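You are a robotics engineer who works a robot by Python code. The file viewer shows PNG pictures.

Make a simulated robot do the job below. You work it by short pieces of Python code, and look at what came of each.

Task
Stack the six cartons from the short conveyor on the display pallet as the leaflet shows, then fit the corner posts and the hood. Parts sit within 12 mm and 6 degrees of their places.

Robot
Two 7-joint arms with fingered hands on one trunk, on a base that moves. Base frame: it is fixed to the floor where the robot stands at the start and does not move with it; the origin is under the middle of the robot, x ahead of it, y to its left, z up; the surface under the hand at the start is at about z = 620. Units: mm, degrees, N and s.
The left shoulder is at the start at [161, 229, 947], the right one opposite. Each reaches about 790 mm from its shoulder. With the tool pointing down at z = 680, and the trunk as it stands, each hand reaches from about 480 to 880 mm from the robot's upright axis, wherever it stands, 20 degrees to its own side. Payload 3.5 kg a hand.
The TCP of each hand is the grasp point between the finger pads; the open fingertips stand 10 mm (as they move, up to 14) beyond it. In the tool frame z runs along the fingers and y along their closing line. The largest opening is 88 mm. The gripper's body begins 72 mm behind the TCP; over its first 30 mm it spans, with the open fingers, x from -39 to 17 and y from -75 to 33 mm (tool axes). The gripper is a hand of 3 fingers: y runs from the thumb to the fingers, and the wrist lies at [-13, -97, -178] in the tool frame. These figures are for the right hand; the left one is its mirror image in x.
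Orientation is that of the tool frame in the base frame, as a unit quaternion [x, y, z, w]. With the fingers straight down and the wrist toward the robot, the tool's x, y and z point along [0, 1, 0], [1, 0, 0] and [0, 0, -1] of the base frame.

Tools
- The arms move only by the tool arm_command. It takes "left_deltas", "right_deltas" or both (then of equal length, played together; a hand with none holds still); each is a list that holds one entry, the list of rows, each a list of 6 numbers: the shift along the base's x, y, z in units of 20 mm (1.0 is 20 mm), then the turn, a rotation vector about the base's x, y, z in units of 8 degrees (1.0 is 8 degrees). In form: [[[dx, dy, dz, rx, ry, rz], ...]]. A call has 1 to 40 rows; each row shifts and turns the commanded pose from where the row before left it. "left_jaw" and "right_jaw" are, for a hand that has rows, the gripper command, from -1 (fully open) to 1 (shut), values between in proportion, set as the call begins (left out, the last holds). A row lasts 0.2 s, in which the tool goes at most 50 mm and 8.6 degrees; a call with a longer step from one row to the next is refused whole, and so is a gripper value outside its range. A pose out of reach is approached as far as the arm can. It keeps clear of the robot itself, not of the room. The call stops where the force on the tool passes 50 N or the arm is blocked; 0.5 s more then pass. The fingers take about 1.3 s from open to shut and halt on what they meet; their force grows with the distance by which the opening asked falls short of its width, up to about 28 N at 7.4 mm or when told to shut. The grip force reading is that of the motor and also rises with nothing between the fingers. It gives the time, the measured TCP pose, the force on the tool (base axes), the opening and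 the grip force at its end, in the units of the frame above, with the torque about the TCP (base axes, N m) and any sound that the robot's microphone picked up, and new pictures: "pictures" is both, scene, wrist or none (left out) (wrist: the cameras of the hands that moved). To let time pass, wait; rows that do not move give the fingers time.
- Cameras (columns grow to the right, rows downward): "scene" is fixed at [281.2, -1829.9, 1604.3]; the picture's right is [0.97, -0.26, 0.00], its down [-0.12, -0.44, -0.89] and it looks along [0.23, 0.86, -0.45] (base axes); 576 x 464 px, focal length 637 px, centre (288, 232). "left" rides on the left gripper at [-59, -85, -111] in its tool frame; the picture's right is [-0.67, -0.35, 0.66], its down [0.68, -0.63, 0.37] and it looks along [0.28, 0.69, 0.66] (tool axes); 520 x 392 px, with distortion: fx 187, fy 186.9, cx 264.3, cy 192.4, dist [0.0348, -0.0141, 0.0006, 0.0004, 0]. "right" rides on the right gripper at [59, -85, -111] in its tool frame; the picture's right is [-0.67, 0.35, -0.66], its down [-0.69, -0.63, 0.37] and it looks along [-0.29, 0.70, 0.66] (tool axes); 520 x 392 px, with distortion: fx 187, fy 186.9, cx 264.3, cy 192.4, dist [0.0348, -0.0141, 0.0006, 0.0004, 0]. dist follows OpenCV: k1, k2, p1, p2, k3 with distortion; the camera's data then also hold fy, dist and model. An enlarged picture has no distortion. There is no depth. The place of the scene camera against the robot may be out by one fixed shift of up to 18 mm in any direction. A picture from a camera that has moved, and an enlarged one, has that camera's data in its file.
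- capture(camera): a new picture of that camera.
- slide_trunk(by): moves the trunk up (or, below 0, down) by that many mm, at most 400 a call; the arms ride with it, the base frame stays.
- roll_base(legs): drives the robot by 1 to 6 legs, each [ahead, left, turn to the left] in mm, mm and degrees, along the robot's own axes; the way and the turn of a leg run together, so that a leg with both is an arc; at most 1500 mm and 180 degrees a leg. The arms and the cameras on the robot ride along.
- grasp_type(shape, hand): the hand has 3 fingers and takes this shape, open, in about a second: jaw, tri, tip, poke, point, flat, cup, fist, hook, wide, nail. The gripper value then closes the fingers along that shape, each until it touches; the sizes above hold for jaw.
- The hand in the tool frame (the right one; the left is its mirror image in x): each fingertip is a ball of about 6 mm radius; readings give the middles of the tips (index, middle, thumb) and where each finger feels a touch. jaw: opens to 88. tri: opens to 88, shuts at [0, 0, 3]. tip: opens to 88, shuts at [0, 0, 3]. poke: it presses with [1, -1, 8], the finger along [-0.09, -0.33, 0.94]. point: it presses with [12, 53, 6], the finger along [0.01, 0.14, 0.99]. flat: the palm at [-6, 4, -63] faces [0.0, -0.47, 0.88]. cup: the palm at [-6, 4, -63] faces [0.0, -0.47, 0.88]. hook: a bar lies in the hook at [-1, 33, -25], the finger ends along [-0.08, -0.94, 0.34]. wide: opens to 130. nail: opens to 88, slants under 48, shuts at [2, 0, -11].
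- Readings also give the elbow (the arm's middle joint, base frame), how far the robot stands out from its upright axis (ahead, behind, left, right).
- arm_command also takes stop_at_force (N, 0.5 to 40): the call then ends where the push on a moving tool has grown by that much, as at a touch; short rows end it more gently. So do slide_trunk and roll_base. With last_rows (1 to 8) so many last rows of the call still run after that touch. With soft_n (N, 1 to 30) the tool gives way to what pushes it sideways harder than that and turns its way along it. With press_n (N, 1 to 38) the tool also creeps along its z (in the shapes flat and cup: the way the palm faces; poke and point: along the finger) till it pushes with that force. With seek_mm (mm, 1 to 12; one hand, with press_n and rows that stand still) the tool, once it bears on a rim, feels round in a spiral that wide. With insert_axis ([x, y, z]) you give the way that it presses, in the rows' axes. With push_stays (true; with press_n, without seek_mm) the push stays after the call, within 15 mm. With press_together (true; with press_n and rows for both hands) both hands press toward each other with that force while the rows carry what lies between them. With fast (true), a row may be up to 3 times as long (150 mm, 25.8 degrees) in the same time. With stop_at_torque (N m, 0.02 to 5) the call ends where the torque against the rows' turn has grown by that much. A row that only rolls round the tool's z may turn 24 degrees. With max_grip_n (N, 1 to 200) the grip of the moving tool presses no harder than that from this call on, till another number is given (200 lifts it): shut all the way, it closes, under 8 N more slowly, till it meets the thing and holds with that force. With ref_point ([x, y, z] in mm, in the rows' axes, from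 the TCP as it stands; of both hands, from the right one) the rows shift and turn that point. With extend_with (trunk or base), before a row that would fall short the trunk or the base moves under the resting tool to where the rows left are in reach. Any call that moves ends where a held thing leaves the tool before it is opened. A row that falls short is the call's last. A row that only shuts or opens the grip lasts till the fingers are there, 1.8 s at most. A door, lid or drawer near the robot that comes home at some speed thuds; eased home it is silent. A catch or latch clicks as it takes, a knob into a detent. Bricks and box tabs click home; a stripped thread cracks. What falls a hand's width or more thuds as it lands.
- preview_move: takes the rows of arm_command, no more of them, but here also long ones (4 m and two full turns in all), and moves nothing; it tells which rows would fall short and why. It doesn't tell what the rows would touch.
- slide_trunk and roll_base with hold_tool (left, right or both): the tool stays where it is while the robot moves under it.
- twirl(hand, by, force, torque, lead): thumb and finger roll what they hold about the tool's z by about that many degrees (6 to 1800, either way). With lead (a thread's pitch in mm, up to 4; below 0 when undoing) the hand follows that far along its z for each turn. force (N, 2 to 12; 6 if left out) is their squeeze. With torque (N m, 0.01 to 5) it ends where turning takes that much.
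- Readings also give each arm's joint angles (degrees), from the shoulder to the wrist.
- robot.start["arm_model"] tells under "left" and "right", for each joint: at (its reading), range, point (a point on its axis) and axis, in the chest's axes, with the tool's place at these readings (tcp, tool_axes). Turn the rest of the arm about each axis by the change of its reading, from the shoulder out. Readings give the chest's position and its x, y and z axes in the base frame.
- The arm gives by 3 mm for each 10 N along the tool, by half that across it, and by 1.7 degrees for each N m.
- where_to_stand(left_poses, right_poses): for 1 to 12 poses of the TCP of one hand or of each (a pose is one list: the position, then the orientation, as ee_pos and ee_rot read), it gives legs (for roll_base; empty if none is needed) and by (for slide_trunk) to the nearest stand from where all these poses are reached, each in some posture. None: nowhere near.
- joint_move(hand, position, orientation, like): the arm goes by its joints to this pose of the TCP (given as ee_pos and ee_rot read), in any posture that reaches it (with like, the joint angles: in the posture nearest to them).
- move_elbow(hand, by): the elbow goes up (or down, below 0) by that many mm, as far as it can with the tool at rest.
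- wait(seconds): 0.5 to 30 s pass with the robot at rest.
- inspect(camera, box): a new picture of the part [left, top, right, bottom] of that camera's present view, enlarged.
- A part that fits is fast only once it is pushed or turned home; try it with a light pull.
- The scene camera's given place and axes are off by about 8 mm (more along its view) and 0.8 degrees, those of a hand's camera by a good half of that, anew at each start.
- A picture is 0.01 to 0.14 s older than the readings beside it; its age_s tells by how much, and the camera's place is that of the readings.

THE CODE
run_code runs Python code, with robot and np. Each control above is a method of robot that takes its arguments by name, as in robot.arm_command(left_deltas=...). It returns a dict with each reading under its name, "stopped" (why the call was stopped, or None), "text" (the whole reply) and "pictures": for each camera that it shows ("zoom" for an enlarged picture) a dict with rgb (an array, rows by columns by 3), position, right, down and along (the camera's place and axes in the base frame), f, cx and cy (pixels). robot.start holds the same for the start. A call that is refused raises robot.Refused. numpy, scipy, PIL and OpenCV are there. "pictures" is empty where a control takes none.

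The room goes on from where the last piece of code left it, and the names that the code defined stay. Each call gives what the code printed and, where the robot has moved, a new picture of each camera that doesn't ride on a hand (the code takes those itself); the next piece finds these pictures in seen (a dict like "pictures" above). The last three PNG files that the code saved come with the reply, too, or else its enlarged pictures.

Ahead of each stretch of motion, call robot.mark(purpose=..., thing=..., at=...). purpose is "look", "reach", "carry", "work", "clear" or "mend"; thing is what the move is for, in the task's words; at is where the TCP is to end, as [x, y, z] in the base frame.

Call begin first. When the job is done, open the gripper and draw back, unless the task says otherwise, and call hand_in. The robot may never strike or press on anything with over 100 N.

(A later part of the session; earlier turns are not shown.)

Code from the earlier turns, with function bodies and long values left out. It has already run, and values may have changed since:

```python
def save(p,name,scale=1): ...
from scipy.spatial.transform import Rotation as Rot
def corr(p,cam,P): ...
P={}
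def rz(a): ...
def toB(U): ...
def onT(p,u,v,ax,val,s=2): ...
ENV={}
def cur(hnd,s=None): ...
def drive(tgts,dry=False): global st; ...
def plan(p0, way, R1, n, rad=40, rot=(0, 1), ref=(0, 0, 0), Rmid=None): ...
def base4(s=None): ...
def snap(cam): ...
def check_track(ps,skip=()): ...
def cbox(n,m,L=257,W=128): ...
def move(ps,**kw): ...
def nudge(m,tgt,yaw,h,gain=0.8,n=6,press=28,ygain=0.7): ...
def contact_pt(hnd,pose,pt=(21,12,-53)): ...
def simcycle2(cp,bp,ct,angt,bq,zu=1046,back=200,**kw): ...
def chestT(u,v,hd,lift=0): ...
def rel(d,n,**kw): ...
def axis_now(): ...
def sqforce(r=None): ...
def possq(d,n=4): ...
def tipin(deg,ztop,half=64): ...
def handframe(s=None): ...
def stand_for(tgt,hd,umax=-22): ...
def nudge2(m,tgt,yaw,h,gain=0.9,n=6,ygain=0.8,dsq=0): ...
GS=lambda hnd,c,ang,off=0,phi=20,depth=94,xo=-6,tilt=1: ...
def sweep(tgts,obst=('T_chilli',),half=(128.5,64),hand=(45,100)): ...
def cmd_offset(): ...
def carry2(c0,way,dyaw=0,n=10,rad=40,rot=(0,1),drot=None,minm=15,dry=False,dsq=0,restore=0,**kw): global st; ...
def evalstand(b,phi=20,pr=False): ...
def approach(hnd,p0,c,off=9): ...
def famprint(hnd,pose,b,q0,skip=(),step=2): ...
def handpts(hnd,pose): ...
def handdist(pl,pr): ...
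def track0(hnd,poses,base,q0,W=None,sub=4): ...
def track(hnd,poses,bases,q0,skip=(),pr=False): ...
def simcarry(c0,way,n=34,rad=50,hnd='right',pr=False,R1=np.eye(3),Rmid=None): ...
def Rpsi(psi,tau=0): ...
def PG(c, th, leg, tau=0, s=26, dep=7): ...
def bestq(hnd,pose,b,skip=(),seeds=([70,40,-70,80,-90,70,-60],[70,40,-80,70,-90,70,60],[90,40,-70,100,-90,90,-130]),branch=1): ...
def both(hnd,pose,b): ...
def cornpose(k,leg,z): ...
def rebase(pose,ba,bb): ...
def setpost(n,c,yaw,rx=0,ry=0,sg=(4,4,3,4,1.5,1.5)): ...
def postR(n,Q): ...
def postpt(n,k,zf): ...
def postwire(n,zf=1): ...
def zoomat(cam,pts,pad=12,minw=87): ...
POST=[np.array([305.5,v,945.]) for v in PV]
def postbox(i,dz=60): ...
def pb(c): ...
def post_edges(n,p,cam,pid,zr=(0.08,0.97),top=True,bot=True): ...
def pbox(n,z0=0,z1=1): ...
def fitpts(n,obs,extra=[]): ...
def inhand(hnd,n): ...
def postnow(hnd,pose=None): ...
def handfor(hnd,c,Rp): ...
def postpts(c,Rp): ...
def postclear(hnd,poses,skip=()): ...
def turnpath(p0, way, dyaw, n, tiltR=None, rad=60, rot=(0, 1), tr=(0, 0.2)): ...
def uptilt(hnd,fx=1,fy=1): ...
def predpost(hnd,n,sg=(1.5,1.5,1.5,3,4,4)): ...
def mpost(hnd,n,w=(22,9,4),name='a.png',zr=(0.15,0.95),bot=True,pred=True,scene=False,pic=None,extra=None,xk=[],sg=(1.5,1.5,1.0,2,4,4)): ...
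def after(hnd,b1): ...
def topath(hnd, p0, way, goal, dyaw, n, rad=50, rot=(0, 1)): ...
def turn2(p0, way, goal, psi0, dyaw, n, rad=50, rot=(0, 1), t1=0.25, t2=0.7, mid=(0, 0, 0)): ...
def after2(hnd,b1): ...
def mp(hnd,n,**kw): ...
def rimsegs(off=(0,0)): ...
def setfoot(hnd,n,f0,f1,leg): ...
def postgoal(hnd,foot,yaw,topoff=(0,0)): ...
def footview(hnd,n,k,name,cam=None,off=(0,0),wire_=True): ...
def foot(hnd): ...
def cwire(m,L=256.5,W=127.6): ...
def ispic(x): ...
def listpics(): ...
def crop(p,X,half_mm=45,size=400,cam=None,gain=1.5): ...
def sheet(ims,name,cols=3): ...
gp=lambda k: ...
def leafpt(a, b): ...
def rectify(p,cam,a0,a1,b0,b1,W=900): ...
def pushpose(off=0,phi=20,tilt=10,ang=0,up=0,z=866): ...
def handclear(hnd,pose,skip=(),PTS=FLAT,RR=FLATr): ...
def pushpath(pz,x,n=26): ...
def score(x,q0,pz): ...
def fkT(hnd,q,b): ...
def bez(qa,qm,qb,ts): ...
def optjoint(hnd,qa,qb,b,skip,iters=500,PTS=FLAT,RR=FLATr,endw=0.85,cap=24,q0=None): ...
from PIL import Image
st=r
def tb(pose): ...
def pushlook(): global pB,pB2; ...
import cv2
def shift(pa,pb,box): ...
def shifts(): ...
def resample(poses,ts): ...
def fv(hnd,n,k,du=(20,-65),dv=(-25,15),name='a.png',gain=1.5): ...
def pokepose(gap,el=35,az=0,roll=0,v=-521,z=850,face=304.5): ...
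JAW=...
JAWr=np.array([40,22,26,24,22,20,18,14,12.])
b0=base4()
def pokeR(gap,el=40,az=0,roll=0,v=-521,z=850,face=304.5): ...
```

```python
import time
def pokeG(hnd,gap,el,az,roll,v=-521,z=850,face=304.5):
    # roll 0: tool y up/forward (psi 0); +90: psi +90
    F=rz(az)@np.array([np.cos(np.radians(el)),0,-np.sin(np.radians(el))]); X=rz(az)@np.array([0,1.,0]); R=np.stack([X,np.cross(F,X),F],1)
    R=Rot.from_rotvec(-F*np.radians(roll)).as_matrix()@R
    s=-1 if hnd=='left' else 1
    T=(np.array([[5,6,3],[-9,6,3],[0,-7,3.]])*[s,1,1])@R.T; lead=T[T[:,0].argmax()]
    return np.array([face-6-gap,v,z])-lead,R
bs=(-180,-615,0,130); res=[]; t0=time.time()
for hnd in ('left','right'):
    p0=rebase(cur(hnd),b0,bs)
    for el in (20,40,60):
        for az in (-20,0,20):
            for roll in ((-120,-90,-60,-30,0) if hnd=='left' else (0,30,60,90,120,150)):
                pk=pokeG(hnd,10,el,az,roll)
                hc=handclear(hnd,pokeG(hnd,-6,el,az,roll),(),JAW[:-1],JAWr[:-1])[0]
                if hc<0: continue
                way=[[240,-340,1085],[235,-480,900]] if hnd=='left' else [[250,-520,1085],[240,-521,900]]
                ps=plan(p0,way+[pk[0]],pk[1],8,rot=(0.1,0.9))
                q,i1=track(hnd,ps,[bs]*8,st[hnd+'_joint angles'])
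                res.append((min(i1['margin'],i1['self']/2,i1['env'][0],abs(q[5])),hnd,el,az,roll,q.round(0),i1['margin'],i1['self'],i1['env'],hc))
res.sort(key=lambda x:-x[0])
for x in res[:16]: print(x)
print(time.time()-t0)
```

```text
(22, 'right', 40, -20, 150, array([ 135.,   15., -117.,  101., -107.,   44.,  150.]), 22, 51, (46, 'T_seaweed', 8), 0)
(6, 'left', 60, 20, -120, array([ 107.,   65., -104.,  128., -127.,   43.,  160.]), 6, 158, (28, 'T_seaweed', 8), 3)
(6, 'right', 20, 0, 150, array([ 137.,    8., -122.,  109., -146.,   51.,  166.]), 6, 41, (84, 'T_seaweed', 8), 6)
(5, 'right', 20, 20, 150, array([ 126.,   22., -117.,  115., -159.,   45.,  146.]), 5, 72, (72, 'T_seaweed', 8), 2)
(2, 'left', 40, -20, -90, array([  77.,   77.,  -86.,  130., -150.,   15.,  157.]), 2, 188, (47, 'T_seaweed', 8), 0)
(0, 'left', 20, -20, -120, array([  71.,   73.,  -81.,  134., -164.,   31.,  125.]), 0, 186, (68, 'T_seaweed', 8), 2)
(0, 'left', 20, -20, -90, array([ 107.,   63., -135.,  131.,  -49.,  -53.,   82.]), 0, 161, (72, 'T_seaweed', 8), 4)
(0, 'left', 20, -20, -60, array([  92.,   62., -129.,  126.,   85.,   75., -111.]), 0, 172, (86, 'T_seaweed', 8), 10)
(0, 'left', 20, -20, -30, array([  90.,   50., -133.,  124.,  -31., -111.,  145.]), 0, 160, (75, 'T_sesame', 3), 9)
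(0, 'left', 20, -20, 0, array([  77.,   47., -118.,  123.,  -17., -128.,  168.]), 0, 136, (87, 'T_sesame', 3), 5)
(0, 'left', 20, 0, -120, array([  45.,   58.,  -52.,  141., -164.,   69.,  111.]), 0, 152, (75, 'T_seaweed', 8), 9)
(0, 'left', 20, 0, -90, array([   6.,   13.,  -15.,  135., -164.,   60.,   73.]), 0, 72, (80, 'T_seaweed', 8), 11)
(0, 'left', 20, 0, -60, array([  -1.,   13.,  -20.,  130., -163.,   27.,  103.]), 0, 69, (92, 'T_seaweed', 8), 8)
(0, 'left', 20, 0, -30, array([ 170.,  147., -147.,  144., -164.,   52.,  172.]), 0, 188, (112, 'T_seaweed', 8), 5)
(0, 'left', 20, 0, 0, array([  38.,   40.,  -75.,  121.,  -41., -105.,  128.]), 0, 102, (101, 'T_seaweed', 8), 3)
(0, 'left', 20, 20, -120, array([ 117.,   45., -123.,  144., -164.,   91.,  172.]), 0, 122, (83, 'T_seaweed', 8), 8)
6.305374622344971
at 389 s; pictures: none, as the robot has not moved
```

```python
res=[]; hnd='right'
for bs in [(-180,-615,0,130),(-200,-620,0,130)]:
    p0=rebase(cur(hnd),b0,bs)
    for el in (25,35,45):
        for az in (-30,-20,-10,0):
            for roll in (140,155,170,185,200):
                pk=pokeG(hnd,10,el,az,roll,z=858)
                hc=handclear(hnd,pokeG(hnd,0,el,az,roll,z=858),(),JAW[:-1],JAWr[:-1])[0]
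                if hc<4: continue
                ps=plan(p0,[[250,-520,1085],[240,-521,900],pk[0]],pk[1],8,rot=(0.1,0.9))
                q,i1=track(hnd,ps,[bs]*8,st[hnd+'_joint angles'])
                res.append((min(i1['margin'],i1['self']/2,i1['env'][0],abs(q[5])),bs[0],el,az,roll,q.round(0),i1['margin'],i1['self'],i1['env'],hc))
res.sort(key=lambda x:-x[0])
for x in res[:16]: print(x)
```

```text
(29.5, -200, 35, 0, 155, array([ 131.,   17., -114.,   99., -109.,   43.,  124.]), 33, 59, (54, 'T_seaweed', 8), 4)
(28.5, -180, 35, 0, 155, array([ 133.,   17., -115.,  104., -113.,   43.,  130.]), 32, 57, (54, 'T_seaweed', 8), 4)
(26.0, -200, 35, -10, 155, array([ 133.,   13., -116.,   96., -106.,   46.,  132.]), 31, 52, (55, 'T_seaweed', 8), 5)
(24.5, -180, 35, -10, 155, array([ 135.,   13., -116.,  101., -109.,   46.,  138.]), 31, 49, (55, 'T_seaweed', 8), 5)
(23.5, -200, 25, 0, 155, array([ 136.,   11., -120.,  103., -128.,   44.,  145.]), 27, 47, (75, 'T_seaweed', 8), 9)
(23.5, -200, 35, -20, 155, array([ 136.,   12., -117.,   95., -104.,   49.,  139.]), 30, 47, (54, 'T_seaweed', 8), 6)
(22.5, -180, 35, -20, 155, array([ 138.,   12., -117.,  100., -106.,   48.,  145.]), 27, 45, (54, 'T_seaweed', 8), 6)
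(22, -180, 25, 0, 155, array([ 137.,   11., -120.,  107., -131.,   46.,  150.]), 22, 45, (75, 'T_seaweed', 8), 9)
(21.5, -200, 25, 0, 170, array([ 136.,    8., -118.,   98., -113.,   51.,  118.]), 29, 43, (74, 'T_seaweed', 8), 8)
(20.5, -180, 25, 0, 170, array([ 138.,    8., -118.,  102., -116.,   51.,  124.]), 29, 41, (74, 'T_seaweed', 8), 8)
(20.5, -200, 35, -30, 155, array([ 137.,    8., -118.,   91., -100.,   52.,  144.]), 27, 41, (52, 'T_seaweed', 8), 8)
(20.0, -180, 35, -30, 155, array([ 139.,    9., -118.,   96., -101.,   52.,  149.]), 22, 40, (52, 'T_seaweed', 8), 8)
(19.5, -200, 25, -10, 155, array([ 138.,    7., -121.,   99., -120.,   47.,  149.]), 23, 39, (75, 'T_seaweed', 8), 10)
(19.0, -200, 25, 0, 185, array([ 136.,    5., -118.,   93., -106.,   60.,   97.]), 28, 38, (66, 'T_seaweed', 9), 8)
(18.5, -200, 25, -10, 170, array([ 137.,    5., -119.,   93., -107.,   55.,  121.]), 28, 37, (72, 'T_seaweed', 8), 8)
(18, -180, 25, -10, 155, array([ 140.,    6., -120.,  103., -122.,   48.,  154.]), 18, 36, (75, 'T_seaweed', 8), 10)
at 389 s; pictures: none, as the robot has not moved
```

```python
pk=pokeG('right',10,31,0,157,z=858)
robot.mark(purpose='mend',thing='bottom chilli carton',at=toB(pk[0]).tolist())
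r=drive([(-188,-618,0)])
save(snap('left'),'a.png',2); save(snap('right'),'b.png',2)
```

```text
legs [[-194.75337878956051, 57.421251251014084, 2.75]] clear [194.  77.]
stopped: None t 390.7 base [-187.4 -612.9   -0. ] trunk [-170.0, 284.0]
  left [ 305.1 -259.2 1098.3] F [-0.4 -0.7  0. ] q [120.  95. -96.  81. -63. 104.  68.] op 0.1 0.0
  right [ 356.3 -501.  1090.6] F [-0.2  0.4  0.1] q [119.  35. -81.  68. -58.  63. 117.] op 17.6 0.1
at 391 s; pictures: scene, a.png, b.png
```

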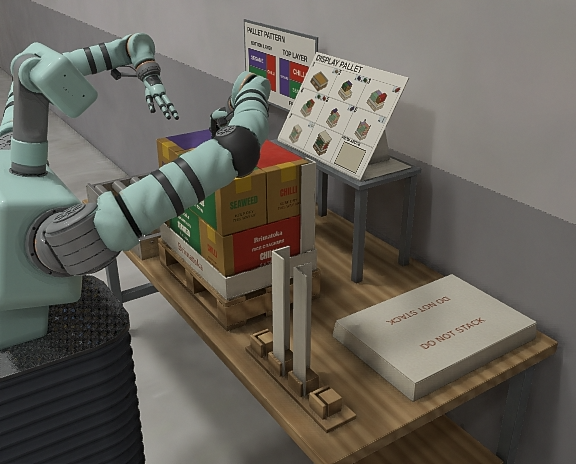

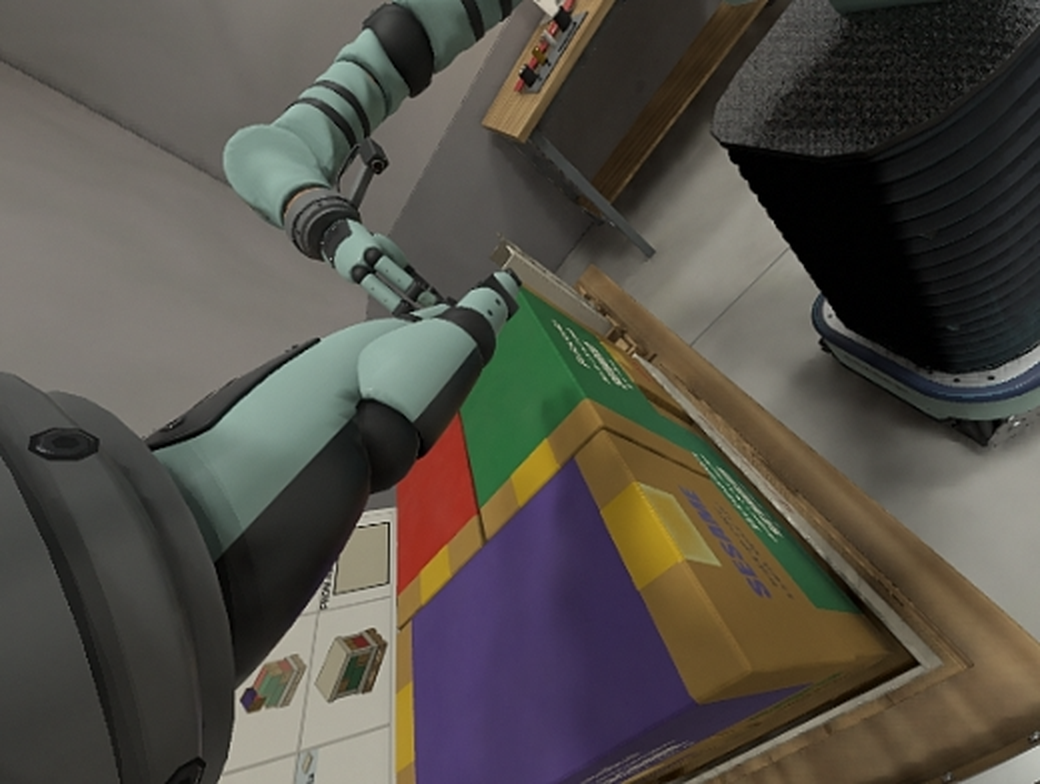

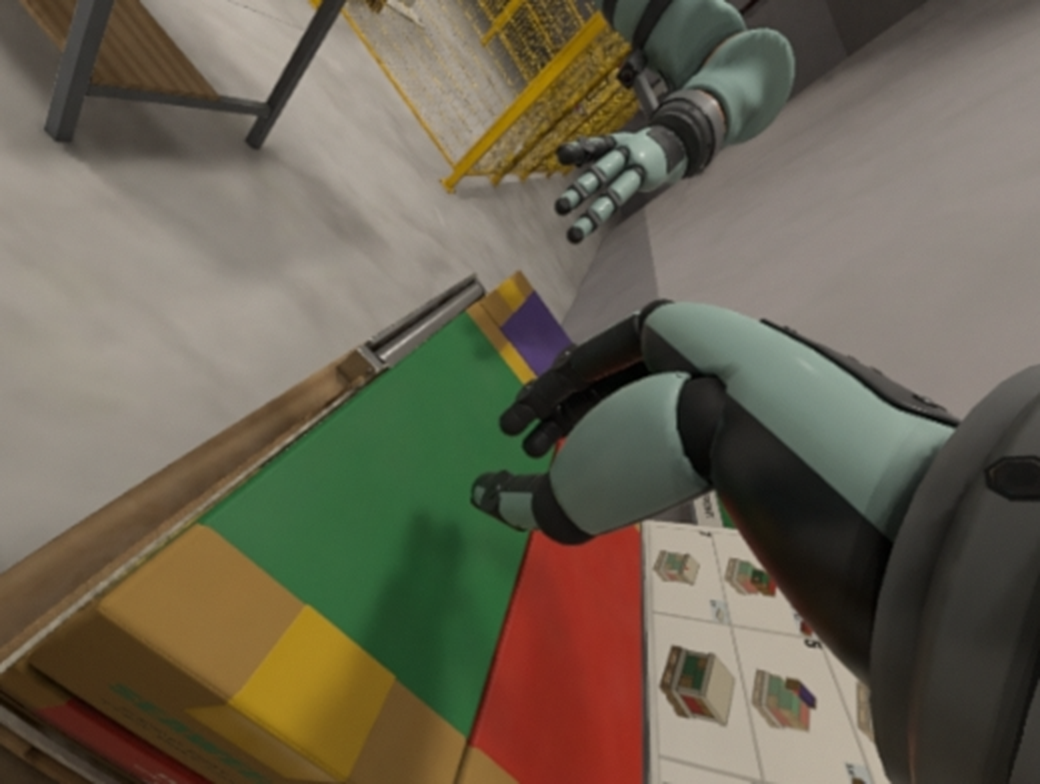

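```python
def bright(p,name,g=1.4): Image.fromarray(np.clip(p['rgb']*g,0,255).astype('uint8')).resize((p['rgb'].shape[1]*2,p['rgb'].shape[0]*2),Image.LANCZOS).save(name)
pa=zoomat('right',[np.array([290,-600,775.]),np.array([345,-600,775.]),np.array([290,-540,775.]),np.array([310,-580,1027.])],pad=6,minw=70); bright(pa,'a.png')
pb=zoomat('left',[np.array([290,-175,775.]),np.array([355,-175,775.]),np.array([290,-240,775.])],pad=8,minw=70); bright(pb,'b.png')
pS0=zoomat('scene',[np.array([290,-590,745.]),np.array([590,-590,745.]),np.array([290,-590,930.]),np.array([590,-590,930.])],pad=3); bright(pS0,'c.png')
```

```text
at 391 s; pictures: a.png, b.png, c.png
```

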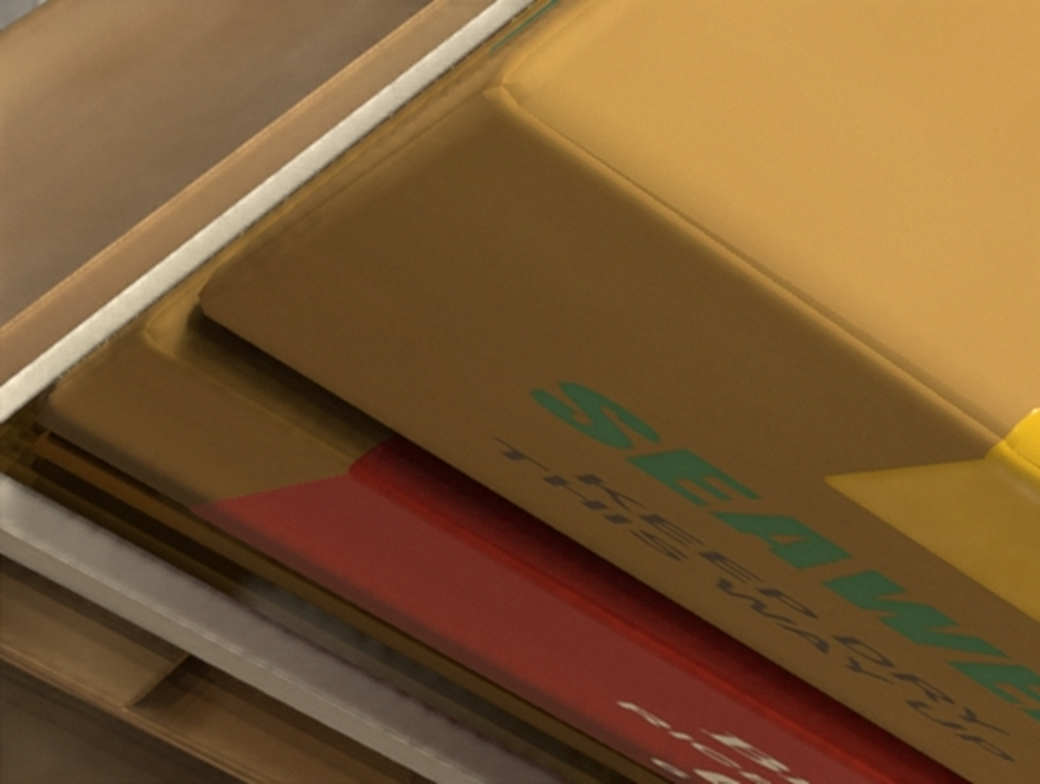

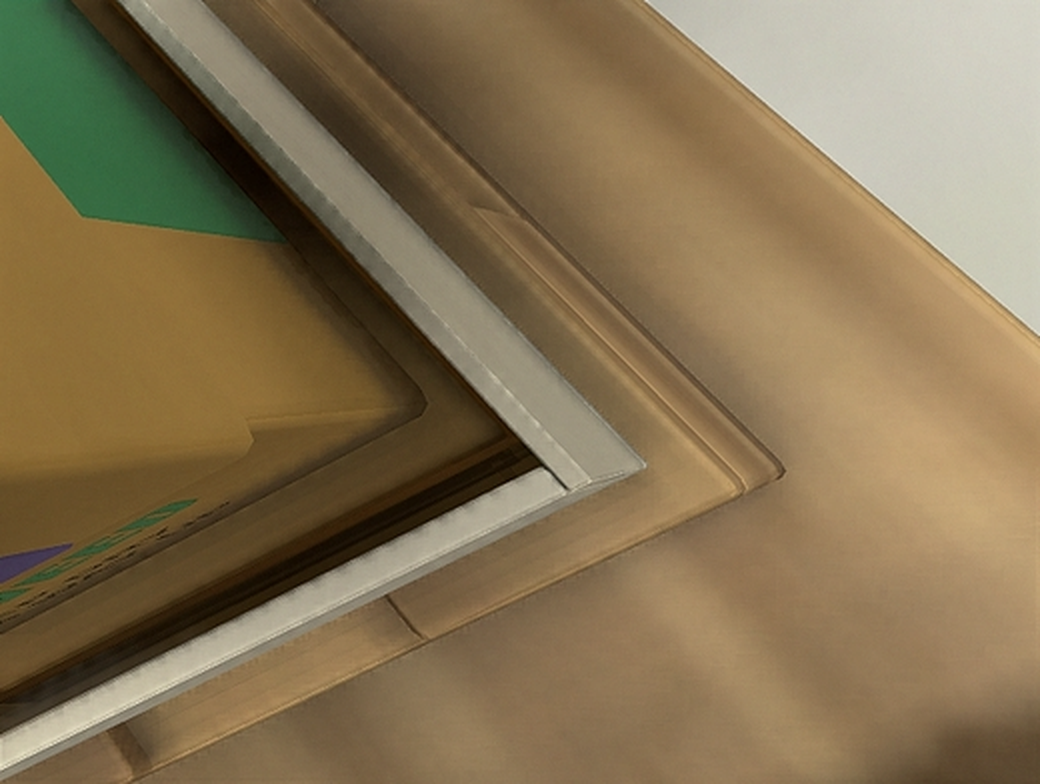

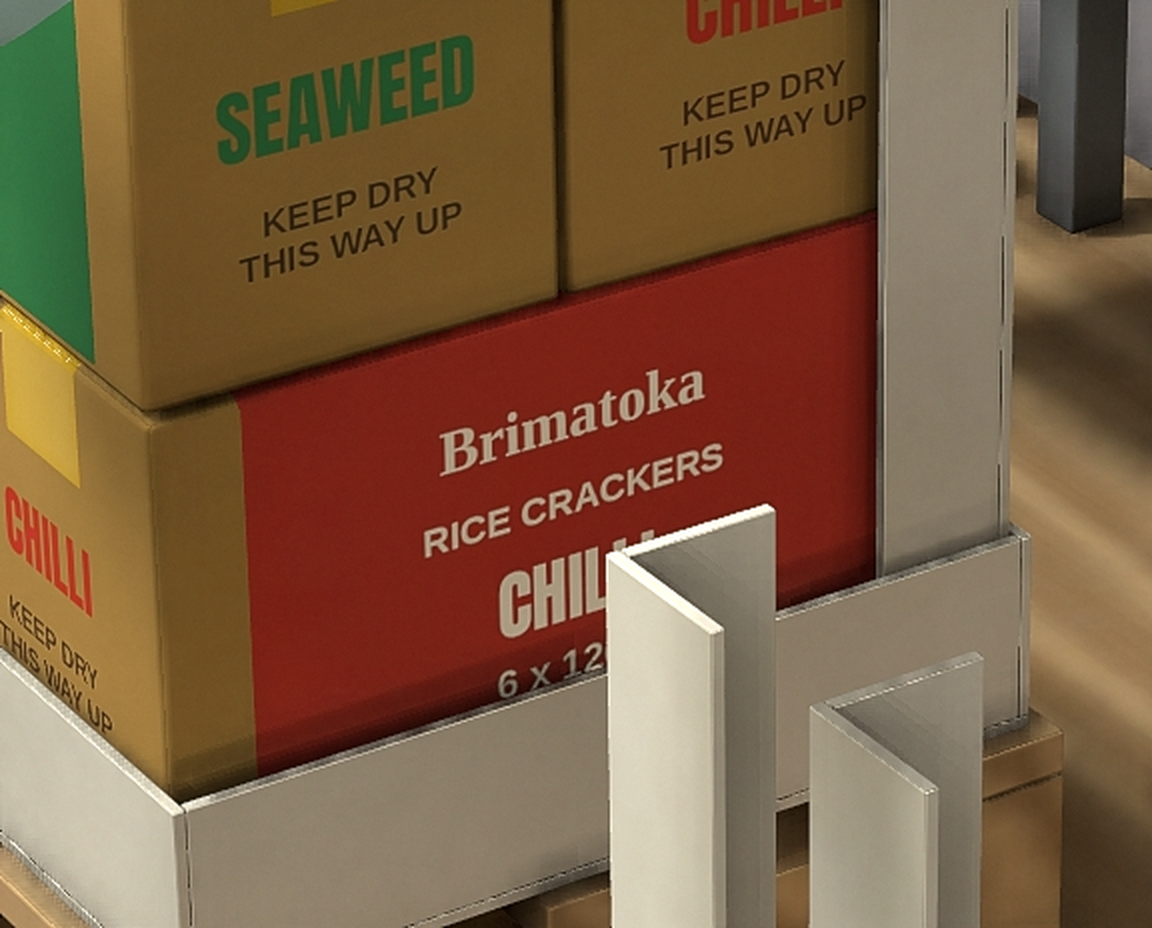

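```python
pc=corr(pa,'right',P)
for uv in [(0,420),(530,2),(0,476),(420,700)]: print('rim',uv,onT(pc,*uv,2,775))
print('carton top corner',onT(pc,143,335,2,885),'bottom',onT(pc,46,405,2,749),'seaweed top',onT(pc,495,90,2,1026))
pc=corr(pb,'left',P)
print('FL rim',onT(pc,543,467,2,775),'carton',onT(pc,428,405,2,749),'top sesame',onT(pc,250,440,2,888))
bs=base4(); pr_=cur('right')
pk=pokeG('right',12,31,0,157,z=858,face=302)
ps=plan(pr_,[[250,-512,1085],[245,-521,900],pk[0]],pk[1],22,rot=(0.1,0.9))
check_track({'right':ps}); print([handclear('right',p_,(),JAW,JAWr)[0] for p_ in ps]); print([handdist(cur('left'),p_) for p_ in ps])
```

```text
rim (0, 420) [ 302.1 -585.7  775. ]
rim (530, 2) [ 302.3 -522.3  775. ]
rim (0, 476) [ 308.  -589.7  775. ]
rim (420, 700) [ 371.9 -589.6  775. ]
carton top corner [ 304.1 -582.3  885. ] bottom [ 304.6 -581.4  749. ] seaweed top [ 304.5 -578.8 1026. ]
FL rim [ 305. -185.  775.] carton [ 316.2 -198.2  749. ] top sesame [ 312.6 -195.   888. ]
 track right [ 134.   15. -116.  104. -118.   45.  134.] {'err': np.float64(0.1), 'margin': 31, 'self': 54, 'env': (67, 'T_seaweed', 8)}
[53, 53, 52, 51, 51, 53, 55, 53, 47, 44, 43, 42, 44, 45, 47, 46, 43, 37, 31, 24, 19, 16]
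[70, 67, 64, 63, 68, 80, 96, 115, 132, 148, 162, 177, 178, 179, 183, 188, 195, 202, 207, 208, 209, 210]
at 391 s; pictures: none, as the robot has not moved
```

```python
robot.mark(purpose='mend',thing='bottom chilli carton',at=toB(pokeG('right',-6,31,0,157,z=858,face=303.5)[0]).tolist())
r=move({'right':ps},right_jaw=1.0)
pr_=cur('right'); print([ (pr_[0]+pr_[1]@np.array(t_)).round(1) for t_ in st['right_fingertips']])
box_=[np.array([290,-590,745.]),np.array([590,-590,745.]),np.array([290,-590,930.]),np.array([590,-590,930.])]
p=zoomat('scene',[np.array([200,-520,745.]),np.array([400,-590,745.]),np.array([200,-520,1030.]),np.array([400,-590,1030.])],pad=3); bright(p,'a.png')
pb0=zoomat('left',[np.array([280,-590,775.]),np.array([310,-590,775.]),np.array([280,-450,775.]),np.array([310,-520,890.])],pad=8,minw=70); bright(pb0,'b.png')
save(snap('right'),'c.png',2)
```

```text
stopped: None t 395.7 base [-187.3 -613.    -0. ] trunk [-170.0, 284.0]
  left [ 305.2 -259.2 1098.4] F [-0.3  0.4  0.7] q [120.  95. -96.  81. -63. 104.  69.] op 0.1 0.1
  right [ 279.  -518.6  852. ] F [ 0.6 -0.7  0.1] q [ 133.   14. -116.  104. -119.   44.  134.] op 0.0 28.0
   err right [ 0.9 -0.4 -2. ] [-0.1  0.1 -0. ]
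[array([ 280.1, -523.5,  849.1]), array([ 282. , -510. ,  853.1]), array([ 278.7, -516.6,  851.3])]
at 396 s; pictures: scene, a.png, b.png, c.png
```

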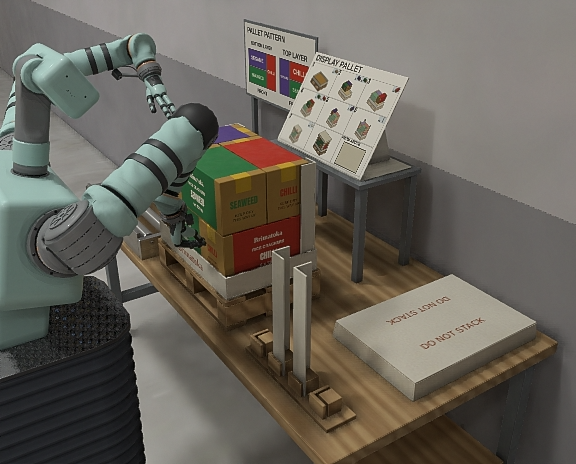

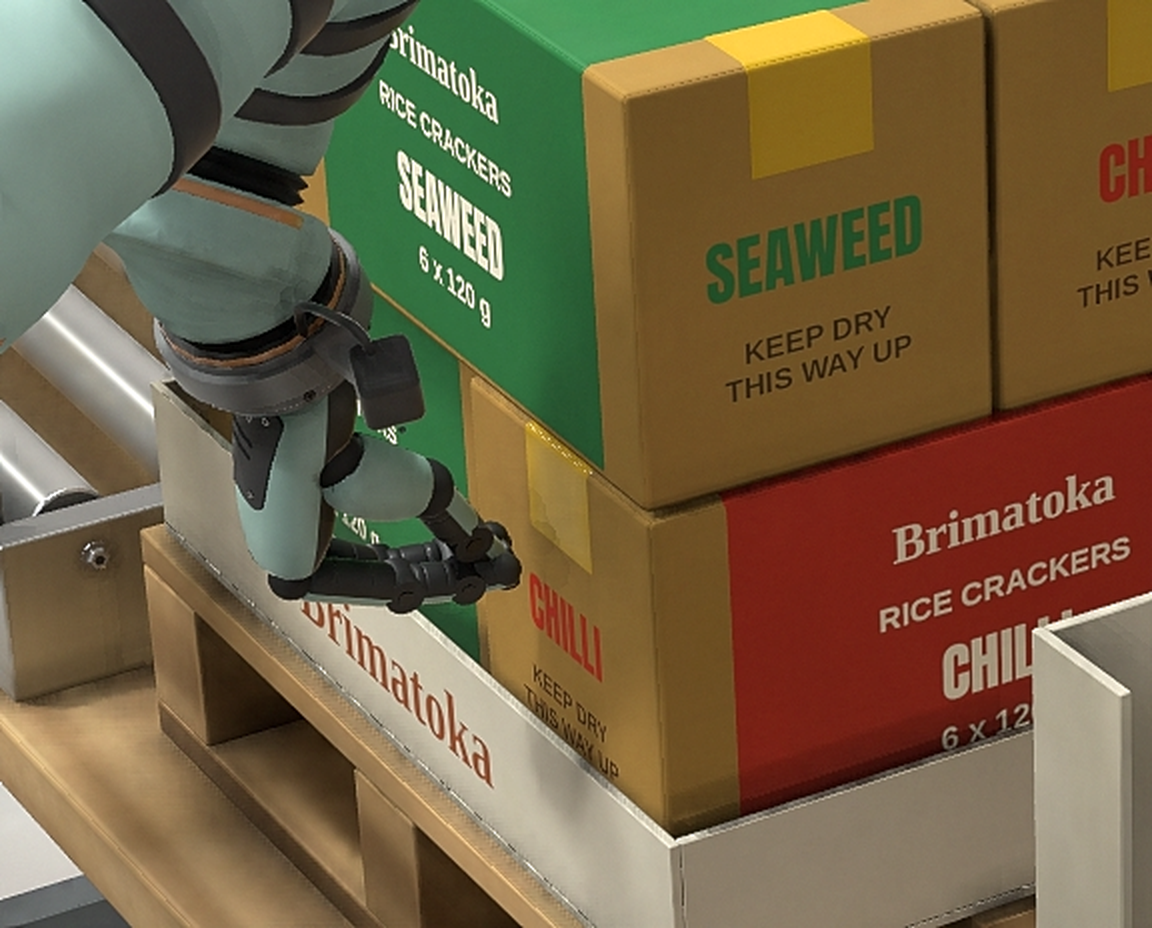

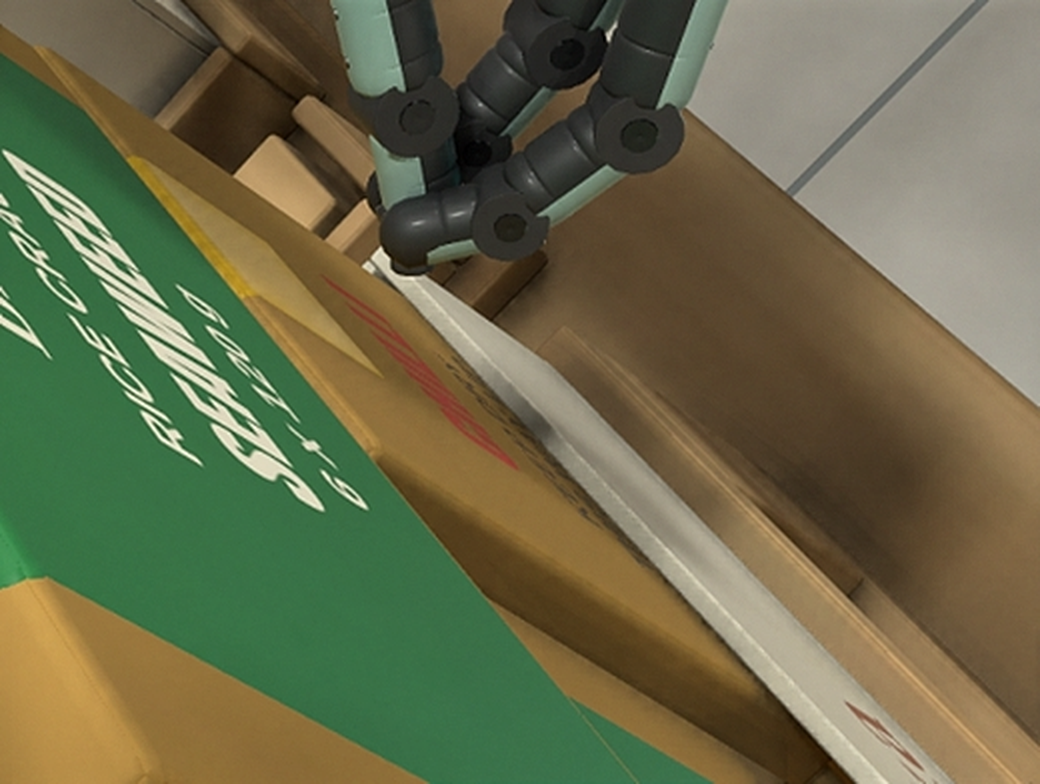

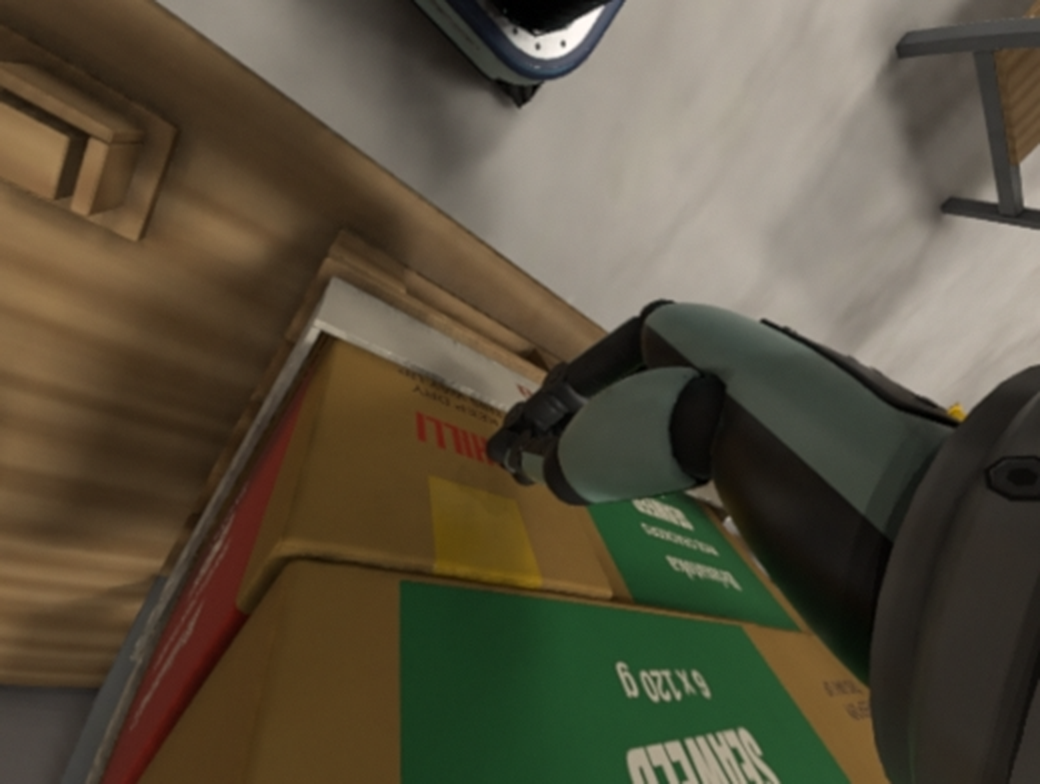

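```python
def shiftS(pa,pb,box,cam='scene',ax=1,val=-585):
    l,t,r_,b=[x//2 for x in box]; a=cv2.cvtColor(pa['rgb'],cv2.COLOR_RGB2GRAY).astype('float32'); b_=cv2.cvtColor(pb['rgb'],cv2.COLOR_RGB2GRAY).astype('float32')
    T=a[t:b,l:r_]; m=25; L0=max(l-m,0); T0=max(t-m,0); S=b_[T0:b+m,L0:r_+m]
    T=cv2.resize(T,None,fx=4,fy=4,interpolation=cv2.INTER_CUBIC); S=cv2.resize(S,None,fx=4,fy=4,interpolation=cv2.INTER_CUBIC)
    res=cv2.matchTemplate(S,T,cv2.TM_CCOEFF_NORMED); y,x=np.unravel_index(res.argmax(),res.shape)
    d=np.array([x/4+L0-l,y/4+T0-t])*2; c=np.array([(box[0]+box[2])/2,(box[1]+box[3])/2]); pc=corr(pa,cam,P)
    return (onT(pc,*(c+d),2,onT(pc,*c,ax,val)[2])-onT(pc,*c,ax,val)).round(1),round(float(res.max()),2)
def sshift():
    p=zoomat('scene',box_,pad=3); bright(p,'a.png')
    print('bottom',shiftS(pS0,p,(430,370,720,500)),'seaweed',shiftS(pS0,p,(230,160,470,290)),'chilli',shiftS(pS0,p,(650,60,830,180)),'rim',shiftS(pS0,p,(160,800,220,900)))
    pb1=zoomat('left',[np.array([280,-590,775.]),np.array([310,-590,775.]),np.array([280,-450,775.]),np.array([310,-520,890.])],pad=8,minw=70); bright(pb1,'b.png')
pr_=cur('right')
ps=[(pr_[0]+[d,-2*d/20,0],pr_[1]) for d in (4,9,13,16,18.5,20)]
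r=move({'right':ps},stop_at_force=14)
sshift(); print(st['right_fingertips'])
```

```text
stopped: None t 397.4 base [-187.4 -613.1   -0. ] trunk [-170.0, 284.0]
  left [ 304.7 -259.3 1098.6] F [-0.4 -0.5 -0.3] q [120.  94. -96.  81. -63. 104.  68.] op 0.1 0.0
  right [ 294.1 -520.7  854.2] F [-7.4 -2.2 -2.6] q [ 132.   15. -117.  101. -116.   43.  129.] op 0.0 28.4
  * right_touch [None, [-9.2, 0.3, 4.0], None]
   err right [-4.9 -0.1  2.2] [-0.1  0.2  0.2]
bottom (array([2.6, 1.1, 0. ]), 1.0) seaweed (array([2.6, 1.6, 0. ]), 0.99) chilli (array([2.8, 1.7, 0. ]), 0.98) rim (array([0., 0., 0.]), 0.97)
[[5.2, -0.1, 2.5], [-8.9, 1.0, 2.0], [-1.8, 2.7, -0.5]]
at 397 s; pictures: scene, a.png, b.png
```

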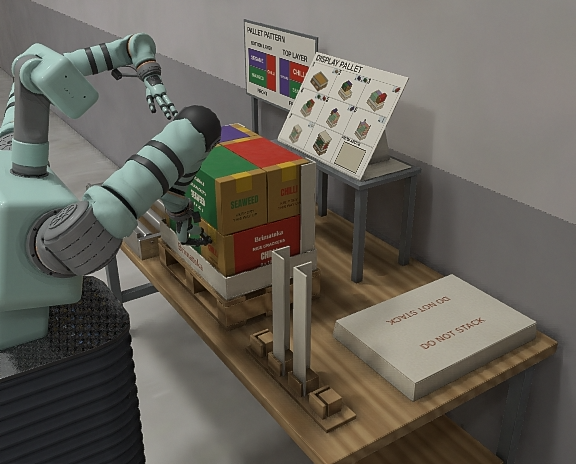

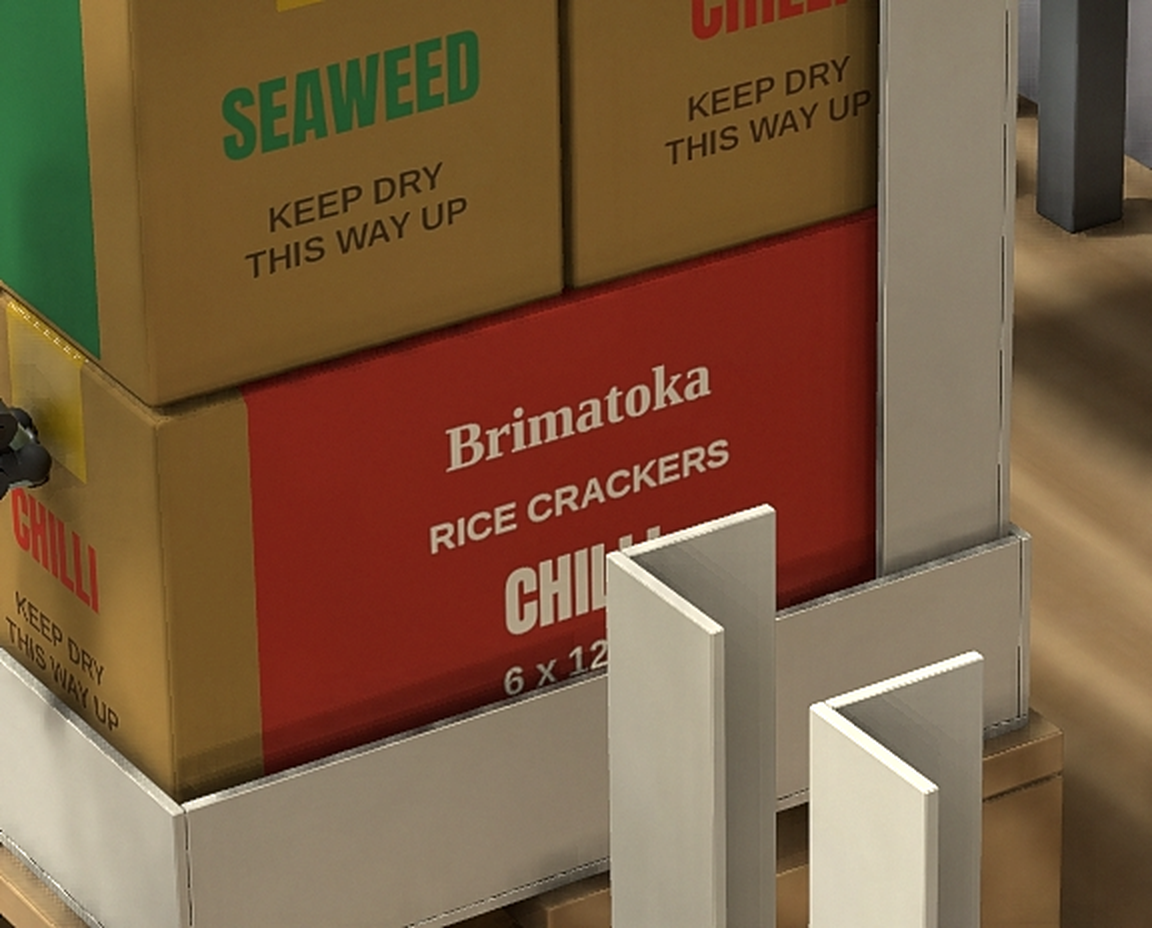

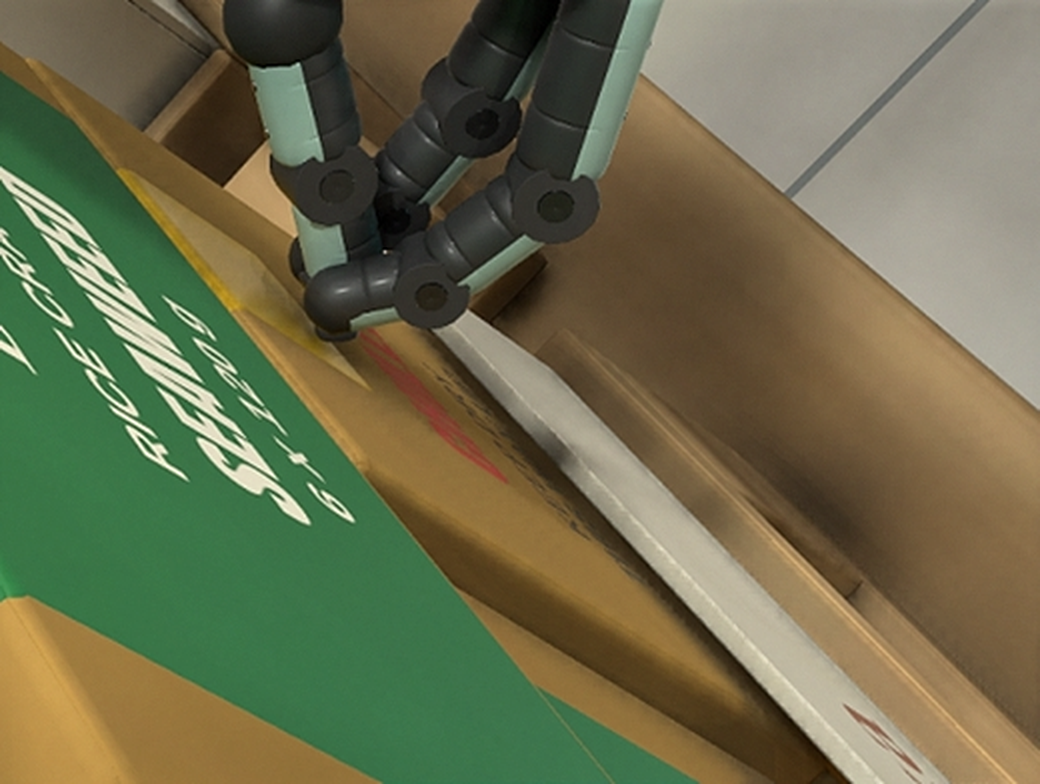

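```python
r=rel({'right':(3.8,0,0)},3,stop_at_force=10)
sshift()
```

```text
stopped: None t 398.2 base [-187.3 -613.    -0. ] trunk [-170.0, 284.0]
  left [ 304.3 -261.1 1101.6] F [0.6 0.3 0.3] q [120.  94. -96.  81. -63. 104.  68.] op 0.1 0.2
  right [ 296.4 -521.1  854.7] F [-10.7  -0.6  -1. ] q [ 132.   15. -117.  101. -115.   43.  128.] op 0.0 28.3
  * right_touch [None, [-9.3, -0.3, 4.3], None]
bottom (array([5. , 1.3, 0. ]), 0.99) seaweed (array([4.7, 1.6, 0. ]), 0.98) chilli (array([4.8, 2. , 0. ]), 0.97) rim (array([0., 0., 0.]), 0.96)
at 398 s; pictures: scene, a.png, b.png
```

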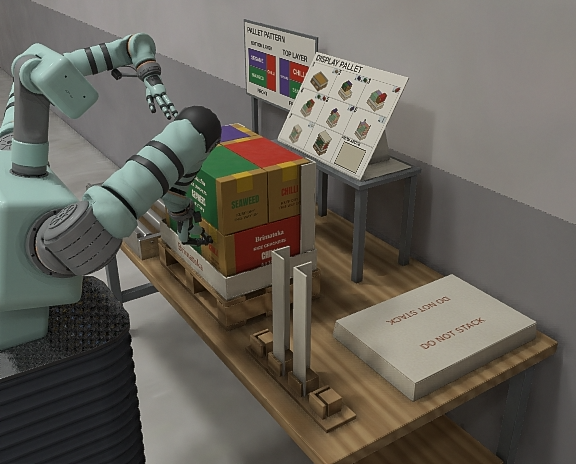

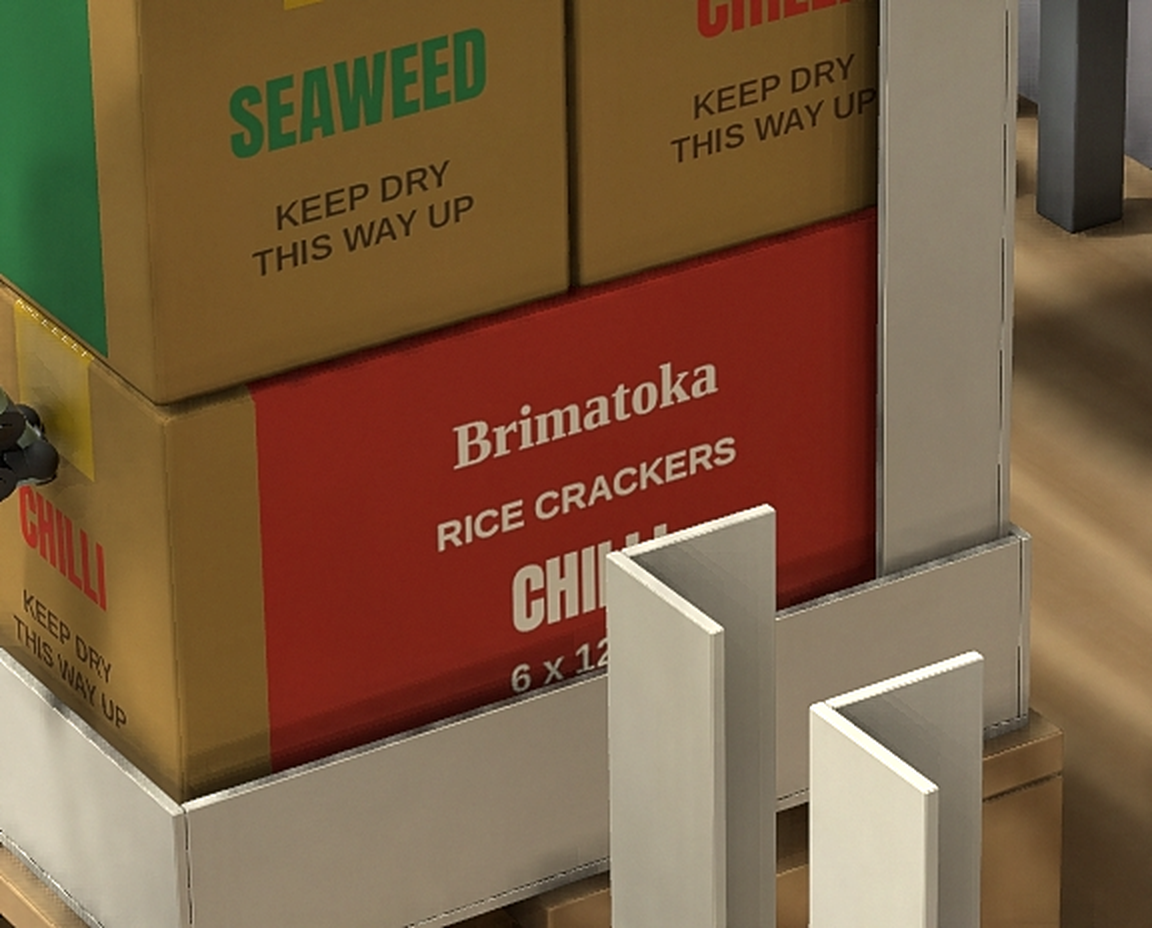

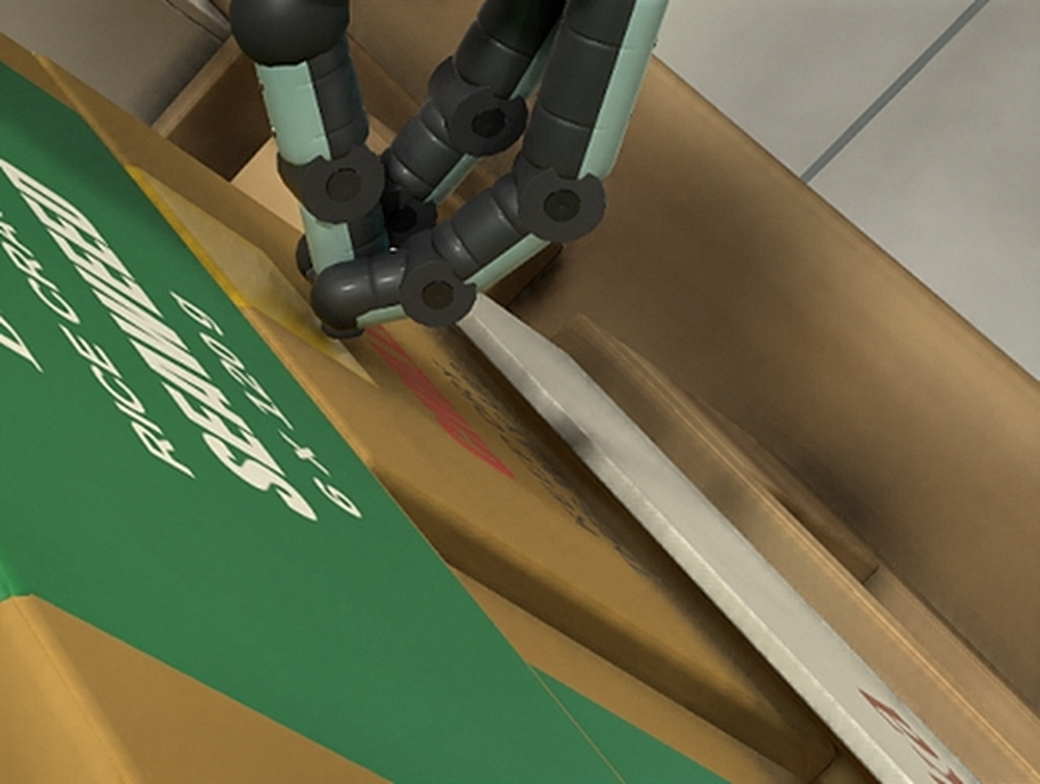

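```python
pr_=cur('right')
ps=[(pr_[0]+[d,0,0],pr_[1]) for d in (1.2,1.2,-8,-25,-38)]
robot.mark(purpose='clear',thing='bottom chilli carton',at=toB(ps[-1][0]).tolist())
r=move({'right':ps})
sshift()
ENV['B_chilli']=(np.array([308.,-585.5,747]),np.array([568,-455.5,887.])); ENV['T_seaweed']=(np.array([308.,-584,887]),np.array([443,-322,1027.4]))
pr_=cur('right'); hov=PG(POST[2]+[0,0,45],0,'B')
JAWO=np.vstack([JAW,[[0,35,0],[0,-35,0]]]); JAWOr=np.r_[JAWr,14,8]
psR=plan(pr_,[[235,-600,930],[250,-760,1030],hov[0]+[0,0,20],hov[0]],hov[1],26,rot=(0.05,0.9),rad=80)
check_track({'right':psR}); print([handclear('right',p_,(),JAWO,JAWOr)[0] for p_ in psR]); print([handdist(cur('left'),p_) for p_ in psR])
```

```text
stopped: None t 399.7 base [-187.3 -613.    -0. ] trunk [-170.0, 284.0]
  left [ 306.  -259.9 1099.5] F [-0.1  0.6 -0.2] q [121.  94. -97.  81. -63. 104.  68.] op 0.1 0.0
  right [ 263.9 -520.   853.4] F [ 0.2 -0.3  0.5] q [ 134.   15. -115.  107. -121.   46.  137.] op 0.0 27.6
   err right [ 5.6  1.1 -1.3] [-0.  -0.3 -0.2]
bottom (array([8.1, 0.7, 0. ]), 0.98) seaweed (array([7.4, 0.5, 0. ]), 0.95) chilli (array([ 7. ,  1.2, -0. ]), 0.92) rim (array([0., 0., 0.]), 0.98)
 track right [ 148.   51. -142.  101.  -99.   97.  -69.] {'err': np.float64(0.3), 'margin': 5, 'self': 55, 'env': (87, 'T_seaweed', 8)}
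[20, 22, 25, 28, 30, 32, 36, 41, 49, 59, 69, 81, 93, 94, 83, 75, 70, 67, 61, 57, 52, 47, 42, 35, 28, 24]
[219, 222, 225, 228, 234, 240, 247, 256, 265, 274, 284, 294, 305, 316, 327, 339, 350, 361, 371, 381, 391, 397, 411, 422, 427, 428]
at 400 s; pictures: scene, a.png, b.png
```

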